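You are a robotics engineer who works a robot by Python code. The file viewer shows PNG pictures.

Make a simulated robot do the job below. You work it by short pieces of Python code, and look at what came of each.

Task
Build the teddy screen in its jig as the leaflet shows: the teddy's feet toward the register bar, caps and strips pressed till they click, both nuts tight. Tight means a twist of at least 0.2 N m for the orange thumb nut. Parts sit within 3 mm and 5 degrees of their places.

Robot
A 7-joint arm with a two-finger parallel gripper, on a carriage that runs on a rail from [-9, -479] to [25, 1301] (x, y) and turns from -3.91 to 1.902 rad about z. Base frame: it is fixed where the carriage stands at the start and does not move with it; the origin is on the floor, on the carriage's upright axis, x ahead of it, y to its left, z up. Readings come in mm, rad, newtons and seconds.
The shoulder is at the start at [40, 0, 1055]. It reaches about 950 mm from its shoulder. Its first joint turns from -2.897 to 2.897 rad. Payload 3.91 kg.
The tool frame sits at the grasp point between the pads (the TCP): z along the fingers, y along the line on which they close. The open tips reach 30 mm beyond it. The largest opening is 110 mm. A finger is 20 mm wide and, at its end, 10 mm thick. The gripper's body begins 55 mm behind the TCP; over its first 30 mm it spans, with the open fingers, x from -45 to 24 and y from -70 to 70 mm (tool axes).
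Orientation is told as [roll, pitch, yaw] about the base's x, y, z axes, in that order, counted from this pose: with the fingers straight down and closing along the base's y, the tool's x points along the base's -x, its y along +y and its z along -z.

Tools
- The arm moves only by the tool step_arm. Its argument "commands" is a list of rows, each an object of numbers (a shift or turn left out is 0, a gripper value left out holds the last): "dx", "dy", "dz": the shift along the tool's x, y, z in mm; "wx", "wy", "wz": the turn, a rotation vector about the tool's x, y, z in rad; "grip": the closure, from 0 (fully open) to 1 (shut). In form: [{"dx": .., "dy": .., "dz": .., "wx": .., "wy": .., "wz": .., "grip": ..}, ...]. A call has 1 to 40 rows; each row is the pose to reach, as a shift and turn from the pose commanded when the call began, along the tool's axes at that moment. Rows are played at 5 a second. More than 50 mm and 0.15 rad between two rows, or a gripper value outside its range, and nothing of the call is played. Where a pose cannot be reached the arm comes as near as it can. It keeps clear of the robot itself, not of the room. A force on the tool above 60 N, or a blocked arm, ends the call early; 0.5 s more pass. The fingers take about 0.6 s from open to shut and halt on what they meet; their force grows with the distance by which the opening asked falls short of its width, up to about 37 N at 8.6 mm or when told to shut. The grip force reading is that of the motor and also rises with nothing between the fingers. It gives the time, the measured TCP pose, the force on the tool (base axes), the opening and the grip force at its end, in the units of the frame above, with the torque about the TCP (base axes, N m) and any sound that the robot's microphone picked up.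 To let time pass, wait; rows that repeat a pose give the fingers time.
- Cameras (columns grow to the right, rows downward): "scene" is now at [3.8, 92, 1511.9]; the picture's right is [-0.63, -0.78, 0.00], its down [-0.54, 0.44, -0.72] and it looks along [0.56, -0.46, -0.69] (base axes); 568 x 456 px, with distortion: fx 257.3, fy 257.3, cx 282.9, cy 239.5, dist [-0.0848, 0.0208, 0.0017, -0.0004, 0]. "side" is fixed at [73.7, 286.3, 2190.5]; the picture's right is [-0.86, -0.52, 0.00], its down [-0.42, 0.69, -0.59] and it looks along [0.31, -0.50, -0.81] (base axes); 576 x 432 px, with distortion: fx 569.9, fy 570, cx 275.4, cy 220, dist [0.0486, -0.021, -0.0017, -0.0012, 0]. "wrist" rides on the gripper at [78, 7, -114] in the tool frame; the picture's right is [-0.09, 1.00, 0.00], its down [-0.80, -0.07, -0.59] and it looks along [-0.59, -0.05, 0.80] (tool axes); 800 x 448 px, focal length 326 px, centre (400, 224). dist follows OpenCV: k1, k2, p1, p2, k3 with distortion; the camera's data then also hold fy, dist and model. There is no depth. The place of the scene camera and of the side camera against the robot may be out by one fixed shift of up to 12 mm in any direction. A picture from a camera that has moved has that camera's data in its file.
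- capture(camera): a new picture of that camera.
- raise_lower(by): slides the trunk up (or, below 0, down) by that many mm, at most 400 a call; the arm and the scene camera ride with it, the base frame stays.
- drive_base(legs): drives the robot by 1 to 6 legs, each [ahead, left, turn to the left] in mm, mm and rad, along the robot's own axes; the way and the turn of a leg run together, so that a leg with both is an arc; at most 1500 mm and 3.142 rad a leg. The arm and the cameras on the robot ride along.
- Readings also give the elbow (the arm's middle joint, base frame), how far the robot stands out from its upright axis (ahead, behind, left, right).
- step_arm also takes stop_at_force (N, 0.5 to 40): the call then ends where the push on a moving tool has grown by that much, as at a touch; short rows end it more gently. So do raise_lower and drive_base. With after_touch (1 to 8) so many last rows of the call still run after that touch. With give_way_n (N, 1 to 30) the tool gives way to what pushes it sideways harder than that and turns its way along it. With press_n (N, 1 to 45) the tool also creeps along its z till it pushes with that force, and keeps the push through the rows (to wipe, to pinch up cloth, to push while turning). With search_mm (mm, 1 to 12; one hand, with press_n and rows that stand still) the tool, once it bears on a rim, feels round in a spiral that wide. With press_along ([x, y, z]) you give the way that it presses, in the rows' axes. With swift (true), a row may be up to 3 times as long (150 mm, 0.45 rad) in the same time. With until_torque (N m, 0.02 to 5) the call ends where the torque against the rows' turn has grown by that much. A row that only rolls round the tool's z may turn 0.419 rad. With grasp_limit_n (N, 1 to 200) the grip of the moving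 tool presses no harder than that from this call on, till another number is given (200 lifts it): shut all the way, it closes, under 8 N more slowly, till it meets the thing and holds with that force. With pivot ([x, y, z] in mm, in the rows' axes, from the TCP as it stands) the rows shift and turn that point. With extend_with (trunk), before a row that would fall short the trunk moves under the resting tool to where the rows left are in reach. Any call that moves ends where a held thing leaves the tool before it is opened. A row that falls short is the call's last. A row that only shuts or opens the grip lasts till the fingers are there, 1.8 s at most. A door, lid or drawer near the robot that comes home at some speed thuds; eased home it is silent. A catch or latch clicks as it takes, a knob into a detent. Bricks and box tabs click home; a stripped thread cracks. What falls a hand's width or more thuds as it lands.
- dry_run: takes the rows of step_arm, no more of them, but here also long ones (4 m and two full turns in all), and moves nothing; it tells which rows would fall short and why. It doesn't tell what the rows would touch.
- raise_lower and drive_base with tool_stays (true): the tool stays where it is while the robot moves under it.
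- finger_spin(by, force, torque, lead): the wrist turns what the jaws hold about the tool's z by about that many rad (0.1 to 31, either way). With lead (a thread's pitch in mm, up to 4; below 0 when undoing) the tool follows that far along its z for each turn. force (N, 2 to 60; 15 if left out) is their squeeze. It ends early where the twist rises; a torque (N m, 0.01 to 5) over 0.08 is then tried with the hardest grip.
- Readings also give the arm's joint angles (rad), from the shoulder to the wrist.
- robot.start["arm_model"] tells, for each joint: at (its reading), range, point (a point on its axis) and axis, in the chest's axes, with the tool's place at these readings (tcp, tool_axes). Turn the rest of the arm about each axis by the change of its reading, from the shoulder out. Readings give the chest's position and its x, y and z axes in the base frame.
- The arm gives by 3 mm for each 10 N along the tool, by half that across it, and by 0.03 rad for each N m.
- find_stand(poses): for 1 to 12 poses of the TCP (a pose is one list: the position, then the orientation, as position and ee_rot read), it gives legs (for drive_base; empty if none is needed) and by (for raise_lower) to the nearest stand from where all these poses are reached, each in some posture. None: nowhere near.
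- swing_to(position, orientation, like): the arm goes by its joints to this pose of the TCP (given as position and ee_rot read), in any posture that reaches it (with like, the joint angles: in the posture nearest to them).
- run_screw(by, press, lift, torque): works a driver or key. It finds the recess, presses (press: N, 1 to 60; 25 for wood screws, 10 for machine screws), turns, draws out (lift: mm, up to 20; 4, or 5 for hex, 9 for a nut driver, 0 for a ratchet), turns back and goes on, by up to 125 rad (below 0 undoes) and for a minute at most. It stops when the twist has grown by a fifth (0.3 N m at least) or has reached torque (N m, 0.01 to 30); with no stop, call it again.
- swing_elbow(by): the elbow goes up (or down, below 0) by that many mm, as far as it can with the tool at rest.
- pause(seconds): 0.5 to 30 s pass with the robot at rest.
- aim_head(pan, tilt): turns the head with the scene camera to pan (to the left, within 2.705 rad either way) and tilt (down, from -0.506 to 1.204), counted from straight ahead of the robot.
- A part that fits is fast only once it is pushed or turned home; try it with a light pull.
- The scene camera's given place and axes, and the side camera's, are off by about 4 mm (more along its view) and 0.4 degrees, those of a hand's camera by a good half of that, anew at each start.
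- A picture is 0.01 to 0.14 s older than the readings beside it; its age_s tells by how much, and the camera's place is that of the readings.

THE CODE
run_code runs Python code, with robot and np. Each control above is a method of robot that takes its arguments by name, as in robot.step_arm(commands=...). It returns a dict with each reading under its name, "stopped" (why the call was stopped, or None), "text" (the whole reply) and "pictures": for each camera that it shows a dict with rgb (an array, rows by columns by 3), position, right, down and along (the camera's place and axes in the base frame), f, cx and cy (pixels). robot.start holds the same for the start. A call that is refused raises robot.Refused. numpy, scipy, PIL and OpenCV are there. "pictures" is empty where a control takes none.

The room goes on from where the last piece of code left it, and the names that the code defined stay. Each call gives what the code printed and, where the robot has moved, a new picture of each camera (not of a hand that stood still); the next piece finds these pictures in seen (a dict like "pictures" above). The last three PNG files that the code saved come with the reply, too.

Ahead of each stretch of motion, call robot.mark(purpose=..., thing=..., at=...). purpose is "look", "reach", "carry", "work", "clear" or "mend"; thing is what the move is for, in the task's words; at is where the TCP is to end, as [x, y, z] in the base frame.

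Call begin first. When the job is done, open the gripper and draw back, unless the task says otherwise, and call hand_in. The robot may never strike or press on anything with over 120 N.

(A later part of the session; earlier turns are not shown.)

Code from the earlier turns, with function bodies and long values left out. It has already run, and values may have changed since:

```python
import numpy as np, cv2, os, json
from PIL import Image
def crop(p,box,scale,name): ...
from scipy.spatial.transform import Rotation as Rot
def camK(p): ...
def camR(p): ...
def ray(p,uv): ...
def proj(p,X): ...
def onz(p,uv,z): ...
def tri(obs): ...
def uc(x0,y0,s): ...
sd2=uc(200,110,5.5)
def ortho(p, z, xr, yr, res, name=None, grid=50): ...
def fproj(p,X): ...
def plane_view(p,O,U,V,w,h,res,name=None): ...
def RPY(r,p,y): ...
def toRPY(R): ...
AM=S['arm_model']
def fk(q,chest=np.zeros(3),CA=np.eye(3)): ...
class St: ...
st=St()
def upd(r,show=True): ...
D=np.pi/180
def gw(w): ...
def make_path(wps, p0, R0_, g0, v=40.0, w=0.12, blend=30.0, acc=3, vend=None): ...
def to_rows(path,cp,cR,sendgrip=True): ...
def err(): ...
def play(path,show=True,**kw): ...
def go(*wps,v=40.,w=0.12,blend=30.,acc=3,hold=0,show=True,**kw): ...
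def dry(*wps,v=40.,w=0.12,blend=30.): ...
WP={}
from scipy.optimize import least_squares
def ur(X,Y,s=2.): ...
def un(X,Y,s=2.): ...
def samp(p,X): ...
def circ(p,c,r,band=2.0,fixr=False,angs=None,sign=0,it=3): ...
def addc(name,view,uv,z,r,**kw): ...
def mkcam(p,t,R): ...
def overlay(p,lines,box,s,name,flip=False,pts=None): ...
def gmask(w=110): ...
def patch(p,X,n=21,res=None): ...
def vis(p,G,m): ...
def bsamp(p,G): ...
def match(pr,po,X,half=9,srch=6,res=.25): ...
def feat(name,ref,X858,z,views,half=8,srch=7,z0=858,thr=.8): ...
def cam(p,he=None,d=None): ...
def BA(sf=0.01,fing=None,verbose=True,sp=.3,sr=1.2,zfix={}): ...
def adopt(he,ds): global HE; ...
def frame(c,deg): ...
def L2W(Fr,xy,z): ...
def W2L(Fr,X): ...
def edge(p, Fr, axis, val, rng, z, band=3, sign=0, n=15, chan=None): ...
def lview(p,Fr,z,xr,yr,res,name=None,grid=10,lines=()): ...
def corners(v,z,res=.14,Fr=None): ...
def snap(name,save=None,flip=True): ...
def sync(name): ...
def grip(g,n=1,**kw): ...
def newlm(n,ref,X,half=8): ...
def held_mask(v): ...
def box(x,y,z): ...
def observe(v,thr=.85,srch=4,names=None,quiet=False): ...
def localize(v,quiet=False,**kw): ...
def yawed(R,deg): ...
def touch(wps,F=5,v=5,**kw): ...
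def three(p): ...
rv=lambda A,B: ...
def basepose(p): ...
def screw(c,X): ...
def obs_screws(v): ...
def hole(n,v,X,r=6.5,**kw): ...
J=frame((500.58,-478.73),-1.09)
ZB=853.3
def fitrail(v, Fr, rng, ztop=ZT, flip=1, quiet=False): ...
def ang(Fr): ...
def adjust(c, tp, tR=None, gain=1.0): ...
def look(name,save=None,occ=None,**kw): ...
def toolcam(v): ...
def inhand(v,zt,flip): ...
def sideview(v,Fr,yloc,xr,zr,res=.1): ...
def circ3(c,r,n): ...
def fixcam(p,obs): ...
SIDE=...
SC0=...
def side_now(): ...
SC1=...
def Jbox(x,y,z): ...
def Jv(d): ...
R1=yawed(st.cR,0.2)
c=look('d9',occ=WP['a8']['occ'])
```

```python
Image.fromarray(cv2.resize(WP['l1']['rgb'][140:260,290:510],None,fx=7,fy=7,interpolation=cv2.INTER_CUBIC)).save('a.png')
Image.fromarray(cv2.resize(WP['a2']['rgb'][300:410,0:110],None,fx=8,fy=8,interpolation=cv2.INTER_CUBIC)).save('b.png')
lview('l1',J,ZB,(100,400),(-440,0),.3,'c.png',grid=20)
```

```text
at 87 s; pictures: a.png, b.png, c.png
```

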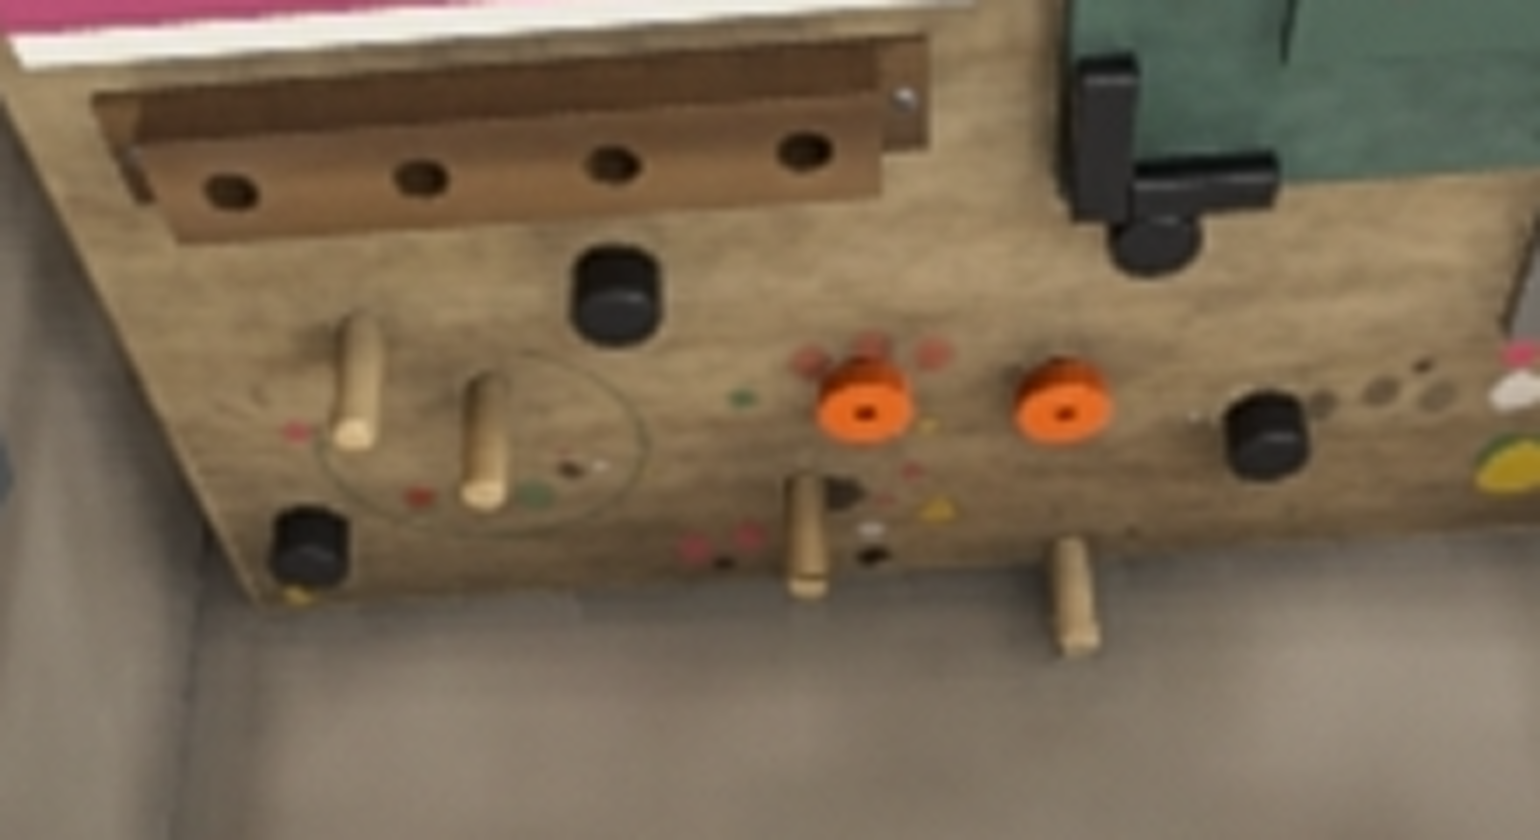

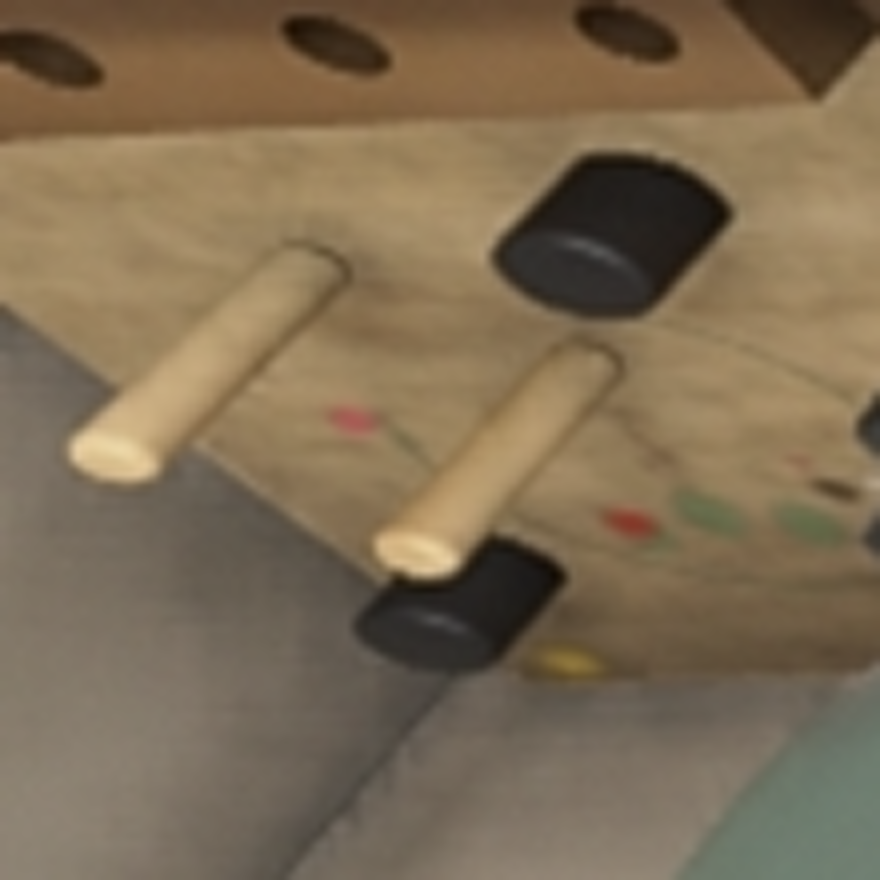

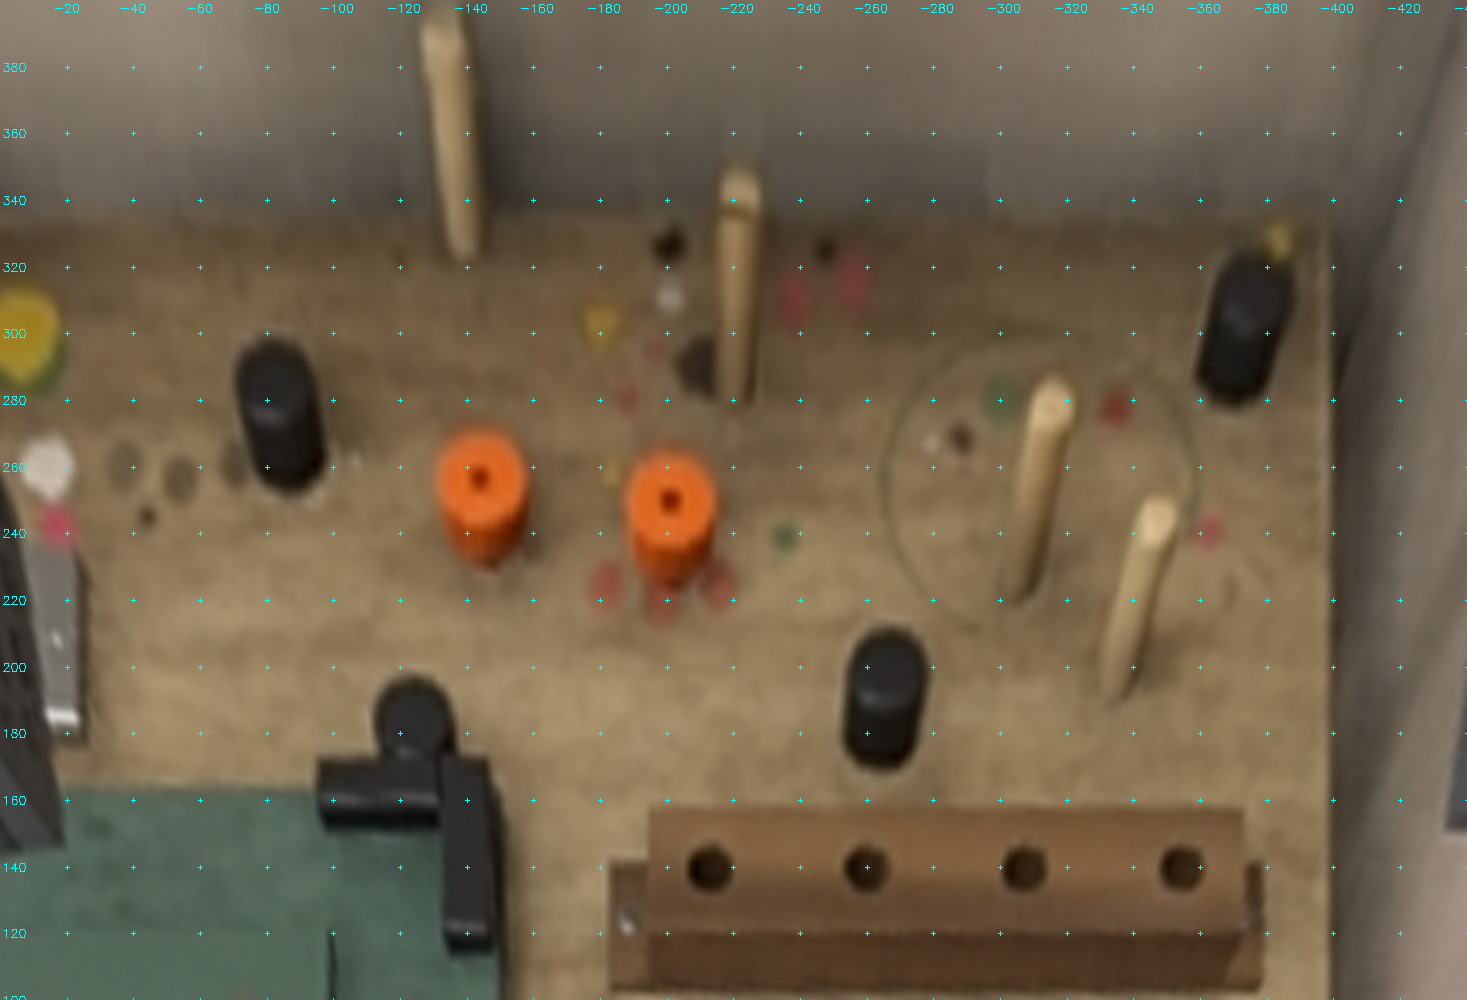

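```python
u1=uc(290,140,7); u2=uc(0,300,8); s1c=uc(225,160,9); s0c=uc(205,125,10)
l1=cam('l1'); a2=cam('a2')
IT={}
for n,o in {'D1':[(l1,u1(354,432)),(a2,u2(115,458)),(SIDE,sd2(497,178)),(SC1,s1c(1441,592))],
 'D2':[(l1,u1(485,493)),(a2,u2(416,552)),(SIDE,sd2(425,188)),(SC1,s1c(1352,557))],
 'D3':[(l1,u1(808,586)),(SIDE,sd2(259,238)),(SC1,s1c(1124,508)),(SC0,s0c(1064,489))],
 'D4':[(l1,u1(1078,641)),(SC1,s1c(926,483)),(SC0,s0c(875,511))],
 'C1':[(l1,u1(1156,243)),(SIDE,sd2(340,460)),(cam('a3'),ur(1420,222))],
 'C2':[(l1,u1(617,316)),(a2,u2(567,277)),(SIDE,sd2(452,290))],
 'C3':[(l1,u1(1268,453)),(SIDE,sd2(152,433)),(cam('b1'),ur(1520,735))],
 'C4':[(l1,u1(309,563)),(a2,u2(421,641)),(SIDE,sd2(391,103))],
 'N1':[(l1,u1(1065,413)),(SIDE,sd2(251,384)),(cam('a6'),ur(1547,197))],
 'N2':[(l1,u1(865,413)),(SIDE,sd2(316,326)),(cam('a3'),ur(1473,147))]}.items():
    X,e=tri(o); IT[n]=X; print(n,X,W2L(J,X),e)
# wall corner: a vertical line seen in three pictures
ob=[(l1,u1(197,610)),(l1,u1(172,830)),(a2,u2(440,690)),(a2,u2(290,870)),(SC1,s1c(1440,400)),(SC1,s1c(1505,200)),(SC0,s0c(1265,380)),(SC0,s0c(1295,100))]
def fw(x):
    out=[]
    for p_,uv in ob:
        v=ray(p_,uv)[0][:2]; v=v/np.linalg.norm(v); d=x-p_['position'][:2]; out.append(v[0]*d[1]-v[1]*d[0])
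    return out
s=least_squares(fw,[840,-900]); print(s.x,W2L(J,s.x),s.fun)
```

```text
D1 [ 689.48 -816.76  889.66] [ 195.3  -334.37] [array([-0.2,  0.9]), array([0.3, 0.8]), array([-0.2,  0.4]), array([0.4, 0.4])]
D2 [ 720.28 -788.6   890.41] [ 225.55 -305.63] [array([-0.3,  0.7]), array([0. , 1.3]), array([-0.1,  0.3]), array([0.2, 0.6])]
D3 [ 777.69 -704.49  893.6 ] [ 281.36 -220.45] [array([0.1, 1.3]), array([0. , 0.2]), array([0.5, 0.2]), array([-0.3,  0.4])]
D4 [ 823.55 -625.03  890.21] [ 325.69 -140.13] [array([0.2, 0.5]), array([0.3, 0. ]), array([-0.1,  0.2])]
C1 [ 664.96 -609.24  867.99] [ 166.83 -127.36] [array([-0.3,  0.6]), array([-0.1,  0.3]), array([-0.7, -0.4])]
C2 [ 675.46 -746.62  869.04] [ 179.95 -264.52] [array([-0.4,  0.6]), array([0.5, 0.3]), array([0.2, 0.4])]
C3 [ 761.48 -570.84  868.89] [262.61 -87.13] [array([0.2, 0.6]), array([-0.1,  0.4]), array([-0.6, -1.8])]
C4 [ 782.97 -855.05  868.16] [ 289.49 -370.88] [array([-0.6,  0.8]), array([ 0.7, -0. ]), array([0.2, 0.6])]
N1 [ 735.13 -630.06  867.06] [ 237.39 -146.84] [array([-0.3,  0.2]), array([0.2, 0.4]), array([0.1, 1. ])]
N2 [ 728.36 -684.8   867.42] [ 231.66 -201.7 ] [array([-0.1,  0.5]), array([-0.1,  0.2]), array([-0.3, -0.5])]
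[ 829.11 -902.82] [ 336.54 -417.76] [ 0.58  0.74 -0.52 -0.93 -3.25 -0.32  3.65  0.17]
at 87 s; pictures: none, as the robot has not moved
```

```python
TIP=27.5
def RL(yaw,lean): return RPY(0,-lean*D,yaw*D)
def ik(tp,tR,q0,chest,wreg=0.02):
    q0=np.array(q0,float); lo,hi=np.array(AM['range']).T
    def f(q):
        t,R,_,_=fk(q,chest); return np.r_[t-tp,Rot.from_matrix(R@tR.T).as_rotvec()*300,(q-q0)*wreg*np.array([1,1,3,1,1,1,1])*10]
    s=least_squares(f,np.clip(q0,lo+1e-3,hi-1e-3),bounds=(lo,hi)); return s.x,np.linalg.norm(s.fun[:6])
def boxpts(x,y,z,n=(3,5,3)):
    return np.array([(a,b,c) for a in np.linspace(*x,n[0]) for b in np.linspace(*y,n[1]) for c in np.linspace(*z,n[2])])
def hand_parts(w):
    fs=[boxpts((-10,10),(s*w/2,s*(w/2+10)),(12,TIP),(5,3,4)) for s in(1,-1)]+[boxpts((-10,10),(s*w/2,s*(w/2+16)),(-55,12),(5,3,12)) for s in(1,-1)]
    return {'fing':(np.vstack(fs),0),'body':(boxpts((-45,24),(-68,68),(-100,-55),(8,15,4)),0),'cam':(np.array([[84,7,-122.],[78,7,-114],[55,3,-118]]),22),
            'wrist':(np.array([[0,0,z] for z in np.linspace(-205,-110,6)]),38)}
def dbox(Pn,x,y,z):
    lo=np.array([x[0],y[0],z[0]]);hi=np.array([x[1],y[1],z[1]]); d=np.maximum(lo-Pn,Pn-hi)
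    return np.linalg.norm(np.maximum(d,0),axis=1)+np.minimum(d.max(1),0)
def dcyl(Pn,c,r,z):
    d=np.c_[np.linalg.norm(Pn[:,:2]-c,axis=1)-r,Pn[:,2]-z]; return np.linalg.norm(np.maximum(d,0),axis=1)+np.minimum(d.max(1),0)
OB={'shelf':lambda P_:dbox(P_,(178,340),(-238,226),(1116,1140)),'back':lambda P_:336.5-P_[:,0],'right':lambda P_:P_[:,1]+417,'bench':lambda P_:dbox(P_,(-186,340),(-400,900),(815,ZB)),
 'brk1':lambda P_:dbox(P_,(205,340),(-190,-155),(1095,1120)),'brk2':lambda P_:dbox(P_,(205,340),(140,180),(1095,1120)),'brk3':lambda P_:dbox(P_,(310,340),(-190,-155),(1010,1120)),
 'leaflet':lambda P_:np.maximum((187+(P_[:,2]-1138)*0.36-P_[:,0])*.94,np.maximum(np.abs(P_[:,1])-215,1138-P_[:,2])),
 'jig':lambda P_:dbox(P_,(-152,152),(-152,152),(850,866)),'blocks':lambda P_:dbox(np.c_[np.abs(P_[:,:2]),P_[:,2]],(100,149),(100,149),(850,876)),
 'frame':lambda P_:dbox(P_,(-136,136),(-136,136),(850,894.5)),'studs':lambda P_:dcyl(np.c_[P_[:,0],np.abs(P_[:,1]),P_[:,2]],(-120,60),3,914),
 'rack':lambda P_:dbox(P_,(100,132),(-380,-183),(850,880)),'mesh':lambda P_:dbox(P_,(-162,70),(-390,-160),(874,880))}
for n,X in IT.items():
    OB[n]=(lambda c,r,z:(lambda P_:dcyl(P_,c,r,z)))(W2L(J,X),{'D':5.5,'C':11,'N':13}[n[0]],{'D':891,'C':869,'N':868}[n[0]])
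def clear(tp,tR,w,chest=None,skip=(),q0=None,lim=30):
    parts={k:(v[0]@tR.T+tp,v[1]) for k,v in hand_parts(w).items()}; info=''
    if chest is not None:
        az=np.arctan2(tp[1]-chest[1],tp[0]-chest[0]-40)
        q,e=ik(tp,tR,q0 if q0 is not None else [-az,.8,0,1.3,0,.6,az-toRPY(tR)[2]],chest); _,_,pp,_=fk(q,chest)
        parts['fore']=(np.array([pp[5]+(pp[4]-pp[5])*s for s in np.linspace(0,1,8)]),41); info=f'q{q.round(2).tolist()} e{e:.1f} reach{np.linalg.norm(pp[5]-pp[1]):.0f}'
    res=[]
    for k,(Pn,rad) in parts.items():
        Pl=np.c_[W2L(J,Pn),Pn[:,2]]
        for o,fn in OB.items():
            if o in skip: continue
            d=fn(Pl).min()-rad
            if d<lim: res.append((round(float(d)),k,o))
    return sorted(res)[:6],info
def pinch(xy,zlow,yaw,lean,fwd=0.):
    # tool pose whose lowest pad corner is at height zlow and lies fwd behind the vertical through xy
    R=RL(yaw,lean); fw_=np.array([np.cos(yaw*D),np.sin(yaw*D),0])
    return np.array([xy[0],xy[1],zlow])-fw_*fwd-R@np.array([10,0,TIP]),R
CH=np.array([-9,-478,1055.])
for n,yaw,lean,fwd,zl,skip in [('D1',-20,20,7,876,()),('D1',-25,25,6,876,()),('D2',-20,20,7,876,('D1',)),('D3',-15,35,5,874,('D1','D2')),('D3',-20,35,5,874,('D1','D2')),('D3',-20,40,5,874,('D1','D2')),('D4',-1,45,6,872,('D1','D2','D3')),('D4',-1,48,6,872,('D1','D2','D3'))]:
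    tp,tR=pinch(IT[n],zl,yaw,lean,fwd); print(n,yaw,lean,tp,clear(tp,tR,26,CH,skip+(n,)))
DD=('D1','D2','D3','D4')
for n,yaw,lean,fwd,zl,skip in [('C1',-1,12,8,856,()),('C1',-1,20,8,856,()),('C2',-15,10,8,856,()),('C3',-1,30,4,856,()),('C3',-1,35,4,856,()),('C4',-46,42,1,856,('C2',)),('C4',-46,45,1,856,('C2',))]:
    tp,tR=pinch(IT[n],zl,yaw,lean,fwd); print(n,yaw,lean,tp,clear(tp,tR,32,CH,skip+DD+(n,)))
```

```text
D1 -20 20 [ 682.9  -814.36  905.26] ([(10, 'fing', 'D2'), (13, 'body', 'right'), (23, 'fing', 'bench')], 'q[0.5, 0.96, 0.01, 1.13, 0.06, 0.71, -0.18] e0.0 reach665')
D1 -25 25 [ 681.72 -813.14  905.15] ([(11, 'fing', 'D2'), (17, 'body', 'right'), (23, 'fing', 'bench')], 'q[0.48, 0.91, 0.01, 1.24, 0.03, 0.55, -0.07] e0.0 reach646')
D2 -20 20 [ 713.69 -786.2   905.26] ([(12, 'fore', 'leaflet'), (12, 'fore', 'shelf'), (15, 'wrist', 'shelf'), (23, 'fing', 'bench'), (28, 'wrist', 'leaflet')], 'q[0.43, 1.0, 0.01, 1.04, 0.03, 0.75, -0.1] e0.0 reach680')
D3 -15 35 [ 765.54 -701.24  902.26] ([(7, 'fore', 'leaflet'), (10, 'fore', 'shelf'), (13, 'wrist', 'shelf'), (15, 'fore', 'brk1'), (18, 'wrist', 'brk1'), (21, 'fing', 'bench')], 'q[0.31, 0.96, 0.01, 1.22, 0.04, 0.36, -0.07] e0.0 reach650')
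D3 -20 35 [ 765.87 -700.19  902.26] ([(7, 'fore', 'leaflet'), (9, 'fore', 'shelf'), (12, 'fore', 'brk1'), (12, 'wrist', 'shelf'), (15, 'wrist', 'brk1'), (21, 'fing', 'bench')], 'q[0.27, 0.96, -0.02, 1.22, -0.06, 0.36, 0.12] e0.0 reach651')
D3 -20 40 [ 763.58 -699.36  901.49] ([(17, 'fore', 'leaflet'), (21, 'fing', 'bench'), (27, 'fore', 'shelf'), (30, 'wrist', 'shelf')], 'q[0.26, 0.93, -0.04, 1.31, -0.07, 0.21, 0.15] e0.0 reach634')
D4 -1 45 [ 805.17 -624.71  898.52] ([(3, 'fing', 'back'), (17, 'fore', 'leaflet'), (18, 'cam', 'frame'), (19, 'fing', 'bench'), (26, 'fore', 'shelf'), (27, 'fore', 'brk1')], 'q[0.33, 0.99, 0.19, 1.24, 0.22, 0.15, -0.48] e0.0 reach646')
D4 -1 48 [ 803.8  -624.68  897.83] ([(3, 'fing', 'back'), (10, 'cam', 'frame'), (19, 'fing', 'bench'), (20, 'cam', 'blocks'), (22, 'fore', 'leaflet'), (25, 'cam', 'C1')], 'q[0.39, 1.0, 0.27, 1.29, 0.09, 0.06, -0.4] e0.0 reach637')
C1 -1 12 [ 661.02 -609.17  884.98] ([(3, 'fing', 'bench'), (5, 'fing', 'blocks'), (5, 'fing', 'jig'), (12, 'fore', 'leaflet'), (14, 'fing', 'frame'), (15, 'wrist', 'leaflet')], 'q[0.23, 0.81, 0.01, 1.46, 0.05, 0.67, -0.24] e0.0 reach602')
C1 -1 20 [ 656.95 -609.1   885.26] ([(2, 'fing', 'blocks'), (3, 'fing', 'bench'), (3, 'fing', 'jig'), (8, 'fing', 'frame'), (29, 'fing', 'rack')], 'q[0.25, 0.76, 0.03, 1.59, 0.12, 0.45, -0.31] e0.0 reach571')
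C2 -15 10 [ 672.64 -745.87  884.82] ([(3, 'fing', 'bench'), (8, 'fore', 'shelf'), (10, 'fore', 'leaflet'), (11, 'wrist', 'shelf'), (13, 'wrist', 'leaflet'), (28, 'fing', 'rack')], 'q[0.41, 0.96, 0.0, 1.16, 0.03, 0.85, -0.16] e0.0 reach661')
C3 -1 30 [ 752.39 -570.68  884.82] ([(3, 'fing', 'bench'), (13, 'fore', 'leaflet'), (18, 'fing', 'N1'), (19, 'fore', 'shelf'), (22, 'wrist', 'shelf'), (28, 'cam', 'frame')], 'q[0.17, 0.91, 0.04, 1.35, 0.11, 0.37, -0.23] e0.0 reach626')
C3 -1 35 [ 749.9  -570.64  884.26] ([(3, 'fing', 'bench'), (16, 'cam', 'frame'), (17, 'fing', 'N1'), (21, 'fore', 'leaflet')], 'q[0.2, 0.88, 0.07, 1.43, 0.13, 0.23, -0.27] e0.0 reach608')
C4 -46 42 [ 774.65 -846.44  883.13] ([(3, 'fing', 'bench'), (9, 'body', 'right'), (10, 'body', 'back'), (18, 'fing', 'right'), (19, 'fing', 'back'), (23, 'fore', 'leaflet')], 'q[0.35, 1.18, -0.11, 0.87, -0.45, 0.46, 0.79] e0.0 reach703')
C4 -46 45 [ 773.67 -845.43  882.52] ([(3, 'fing', 'bench'), (12, 'body', 'right'), (13, 'body', 'back'), (18, 'fing', 'right'), (19, 'fing', 'back'), (26, 'fore', 'leaflet')], 'q[0.32, 1.16, -0.15, 0.94, -0.53, 0.38, 0.9] e0.0 reach694')
at 87 s; pictures: none, as the robot has not moved
```

```python
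robot.mark(purpose='work',thing='plain red rail',at=[620,-481.5,902])
r=go((st.cp+Jv((0.3,2.0,-1.0)),None),v=2,acc=1)
robot.mark(purpose='clear',thing='plain red rail',at=[620,-481,960])
r=grip(gw(44))
robot.mark(purpose='reach',thing='first dowel',at=[682,-813,905])
r=go((st.cp+[0,0,55],None),([540,-490,1010],RL(45,3)),([470,-520,1095],RL(-15,8),gw(60)),blend=35,w=.14)
c=look('e1','a.png')
def based(r):
    # after a base or trunk move the commanded pose rides along
    old=st.p.copy(); upd(r); st.cp=st.cp+(st.p-old)
based(robot.drive_base(legs=[[0,-118,0]]))
based(robot.raise_lower(by=-100))
print(st.r['robot x, y, heading'],st.r['chest position'],st.r['chest axes'])
c=look('e2','b.png')
```

```text
t 87.8 p [620.2, -483.2, 903.5] rpy [0.007, -0.037, 1.552] F [-0.7, -0.4, 1.8] T [-0.28, 0.03, -0.06] w 29.3 ff 36.7 stop None
    joints allow a turn about the tool's z of : [5.411, -1.92]
   meas-cmd [-0.34 -1.69  1.  ] [-0.0032, 0.0078, 0.0016] q [0.442, 0.81, 0.346, 1.449, -0.264, 0.942, -1.588] elbow [309.9, -476.1, 1291.8] chest [-7.6, -360.4, 1054.9]
t 88.4 p [619.2, -481.0, 900.3] rpy [0.004, -0.044, 1.55] F [0.0, 0.5, -0.1] T [0.03, 0.04, -0.01] w 44.6 ff 0.1 stop None
    mean force : [-0.43, -0.67, 1.22]
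    joints allow a turn about the tool's z of : [5.411, -1.92]
   meas-cmd [-1.34  0.51 -2.2 ] [0.0037, 0.0046, -0.0005] q [0.445, 0.813, 0.349, 1.45, -0.26, 0.937, -1.592] elbow [309.1, -475.4, 1288.8] chest [-7.5, -360.3, 1054.9]
t 92.2 p [469.5, -521.7, 1093.4] rpy [0.003, -0.137, -0.262] F [-0.9, 0.7, 0.0] T [0.02, 0.04, 0.01] w 59.4 ff 0.1 stop None
    joints allow a turn about the tool's z of : [3.142, -2.967]
   meas-cmd [-0.5 -1.7 -1.6] [0.0036, 0.0018, 0.0002] q [0.391, 0.166, 0.028, 1.869, 0.017, 0.969, -0.11] elbow [128.2, -396.1, 1421.9] chest [-7.6, -360.3, 1054.9]
  snap e1 [ 470.07 -522.45 1093.76] [  0.27  -7.9  -14.97] -cmd [ 0.07 -2.45 -1.24] [5.  0.5 1.1]
  loc e1 7 [ 470.2  -522.41 1093.21] [  0.3   -7.9  -14.98] d [ 0.14  0.04 -0.54  0.46 -0.2  -0.  ] -cmd [ 0.2  -2.41 -1.79]
t 93.5 p [468.3, -638.1, 1093.1] rpy [0.003, -0.137, -0.26] F [0.0, 0.0, -0.3] T [0.0, 0.02, 0.02] w 59.4 ff 0.1 stop None
t 95.3 p [467.9, -638.5, 993.5] rpy [0.001, -0.137, -0.26] F [0.2, 0.5, -0.6] T [-0.01, -0.02, 0.01] w 59.4 ff 0.1 stop None
[-10.0, -473.1, -0.003] [-8.9, -475.0, 955.2] [[1.0, 0.0005, 0.0], [-0.0005, 1.0, 0.0], [0.0, 0.0, 1.0]]
  snap e2 [ 467.85 -638.09  993.14] [  0.19  -7.87 -14.95] -cmd [-0.55 -1.29 -1.96] [3.7 1.3 1.3]
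  loc e2 6 [ 467.92 -638.41  993.55] [  0.18  -7.88 -14.93] d [ 0.07 -0.32  0.41 -0.21 -0.14  0.35] -cmd [-0.48 -1.61 -1.55]
at 95 s; pictures: scene, wrist, side, a.png, b.png
```

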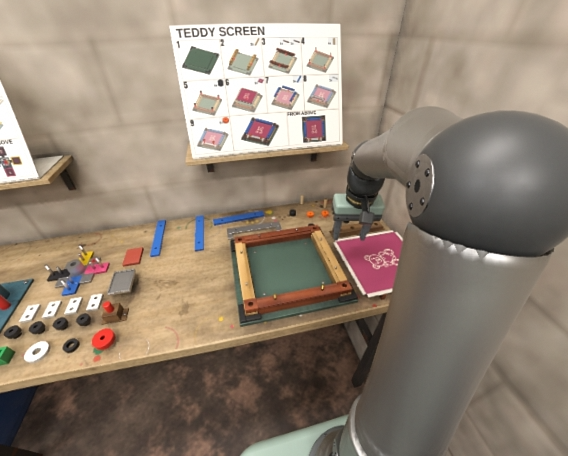

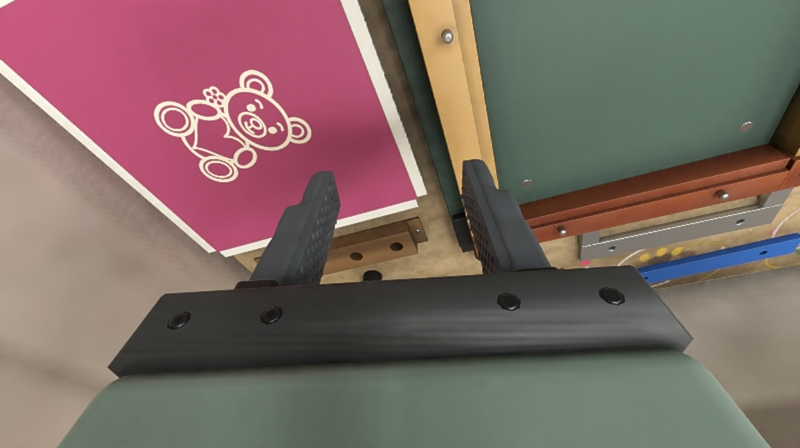

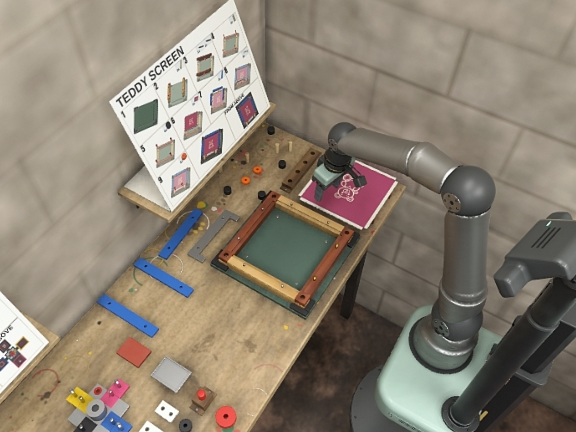

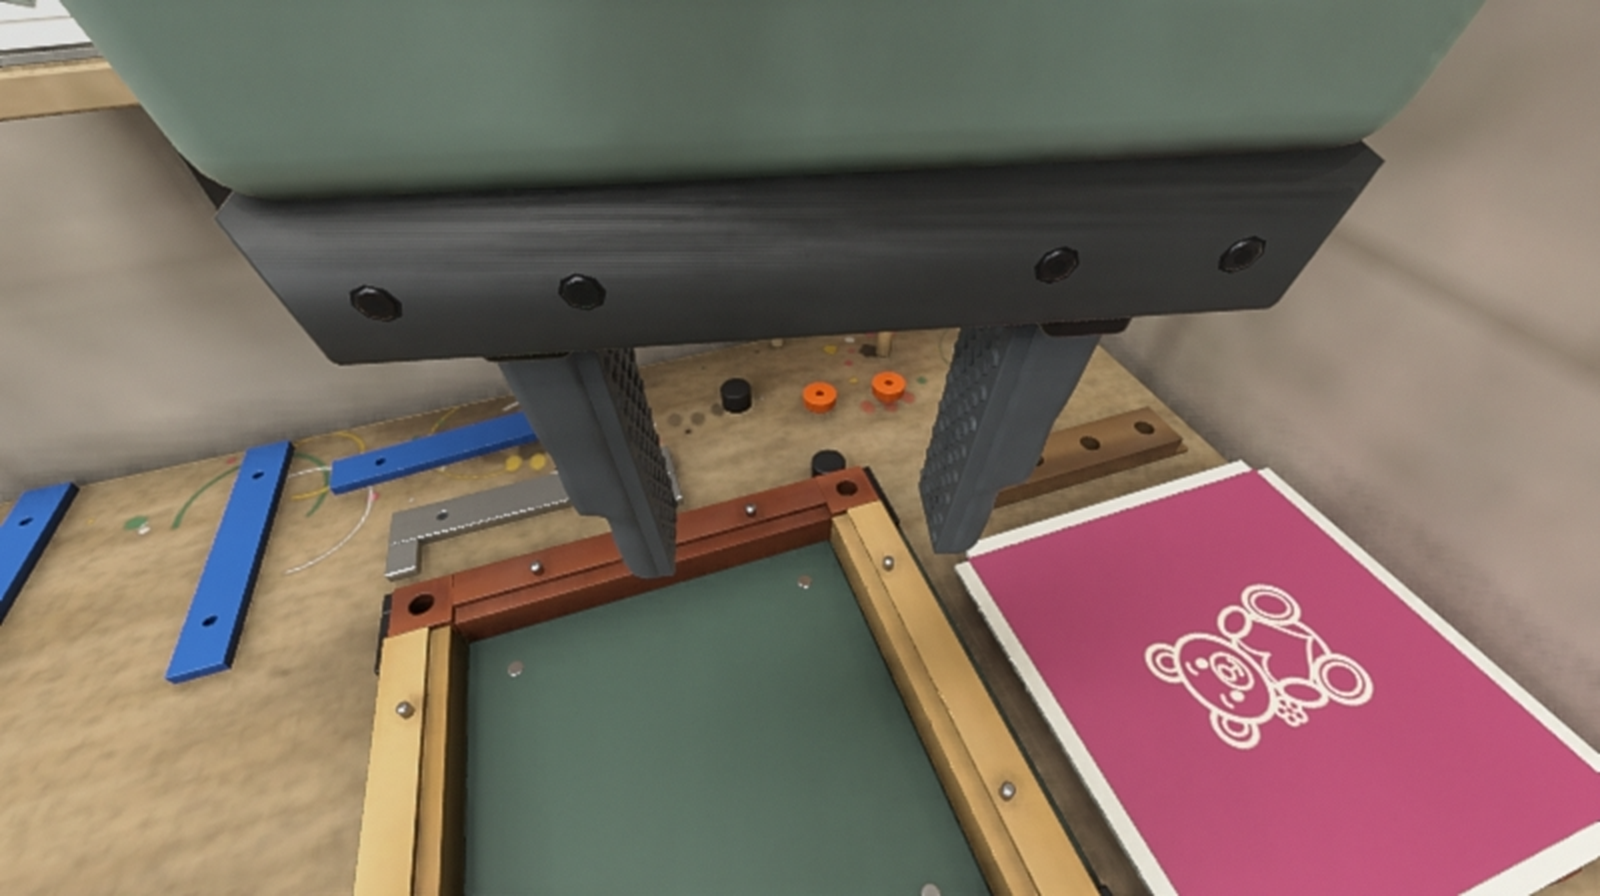

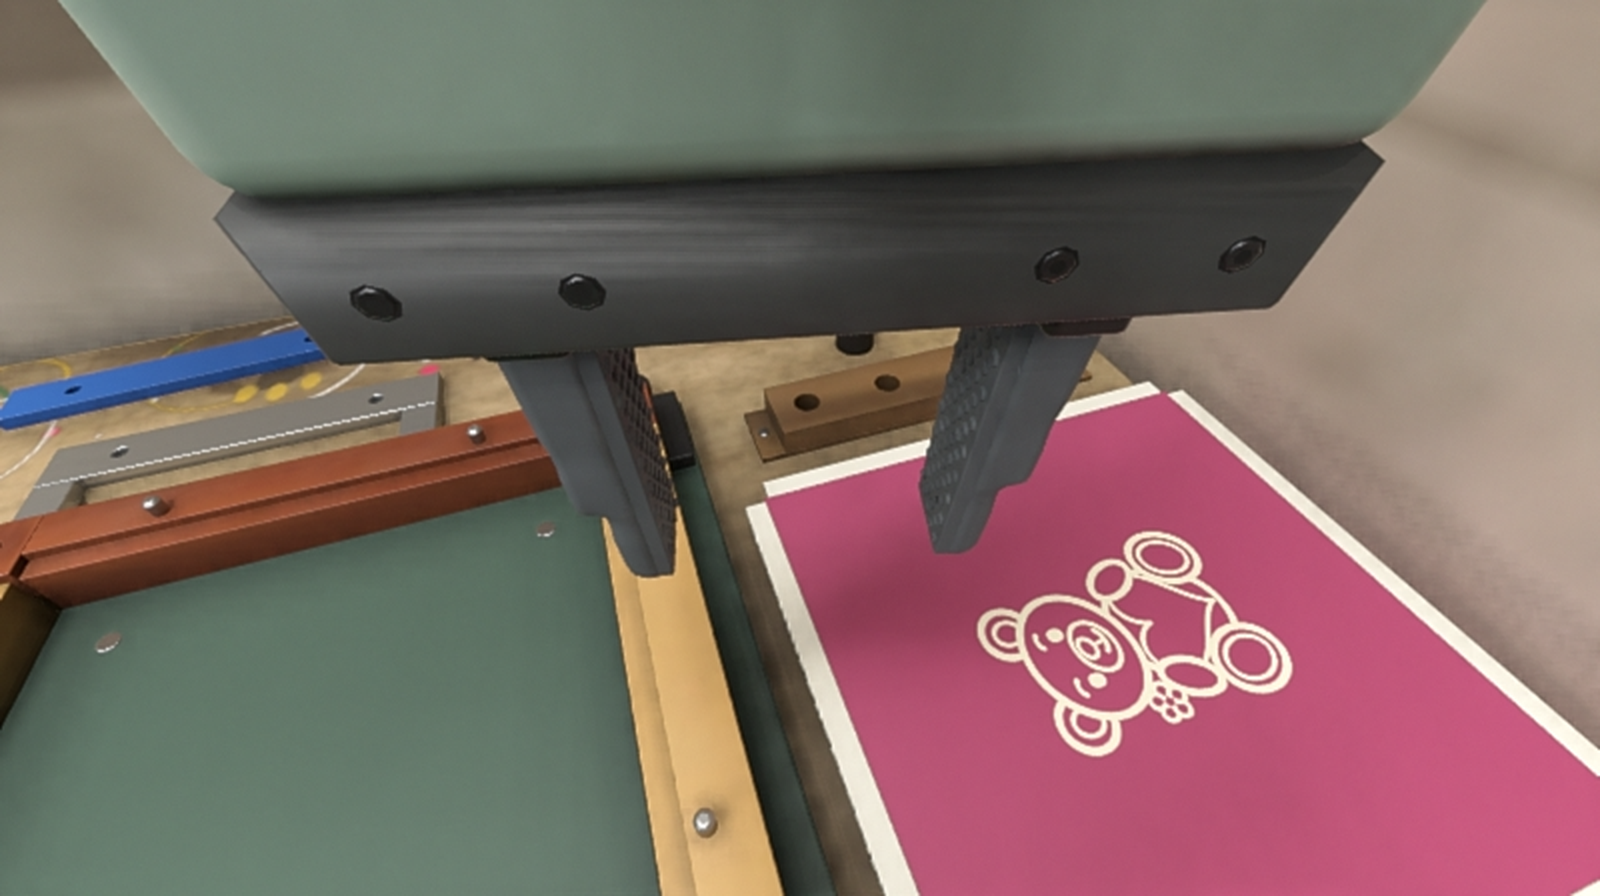

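```python
SCN=dict(seen['scene']); crop(SCN,(170,130,370,240),7,'c.png')
def pathclear(wps,w,skip=(),lim=15):
    path=make_path(wps,st.cp,st.cR,st.grip); ch=np.array(st.r['chest position']); q=np.array(st.r['joint angles']); worst={}
    for p_,R_,g_ in path:
        q,e=ik(p_,R_,q,ch); res,info=clear(p_,R_,110*(1-g_) if w is None else w,ch,skip,q0=q,lim=lim)
        if e>1: print('ik',e)
        for d,k,o in res: worst[(k,o)]=min(worst.get((k,o),99),d)
    print('clear:',sorted((d,k) for k,d in worst.items())[:7],info)
tp,tR=pinch(IT['D1'],876,-25,25,6); pre=tp-tR[:,2]*30+[0,0,22]
mid=tp-tR[:,2]*70+[-25,25,35]
pathclear([(mid,tR,gw(34)),(pre,tR),(tp,tR,gw(26))],None,skip=('D1',))
r=go((mid,tR,gw(34)))
c=look('e3','a.png')
r=go((pre,tR))
c=look('e4','b.png')
```

```text
clear: [(11, ('fing', 'D2'))] q[0.5, 0.8, 0.02, 1.16, 0.01, 0.75, -0.05] e0.0 reach661
t 97.4 p [628.4, -778.2, 1001.2] rpy [0.001, -0.431, -0.434] F [-0.6, 0.2, 0.0] T [0.01, 0.01, -0.03] w 34.6 ff 0.1 stop None
    joints allow a turn about the tool's z of : [3.491, -3.491]
   meas-cmd [-1.51 -2.56 -2.39] [0.0031, 0.0045, 0.0028] q [0.45, 0.548, -0.033, 1.328, 0.047, 0.834, -0.063] elbow [240.4, -577.3, 1259.5] chest [-8.9, -475.0, 955.2]
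  snap e3 [ 629.35 -776.96 1001.  ] [  0.05 -24.67 -24.92] -cmd [-0.56 -1.33 -2.59] [3.3 4.9 1.8]
  loc e3 0 [ 629.35 -776.96 1001.  ] [  0.05 -24.67 -24.92] d None -cmd [-0.56 -1.33 -2.59]
t 98.9 p [671.1, -808.5, 951.5] rpy [0.001, -0.431, -0.434] F [-0.1, 0.5, -1.1] T [0.01, -0.02, -0.02] w 34.6 ff 0.0 stop None
    joints allow a turn about the tool's z of : [3.491, -3.316]
   meas-cmd [ 0.87 -0.72 -2.84] [0.0031, 0.0045, 0.0028] q [0.473, 0.733, -0.028, 1.15, 0.058, 0.829, -0.084] elbow [281.6, -606.6, 1212.4] chest [-8.8, -475.0, 955.2]
  snap e4 [ 670.96 -809.31  951.18] [  0.07 -24.68 -24.93] -cmd [ 0.73 -1.53 -3.16] [3.4 4.6 1.7]
  loc e4 0 [ 670.96 -809.31  951.18] [  0.07 -24.68 -24.93] d None -cmd [ 0.73 -1.53 -3.16]
at 99 s; pictures: scene, wrist, side, c.png, a.png, b.png
```

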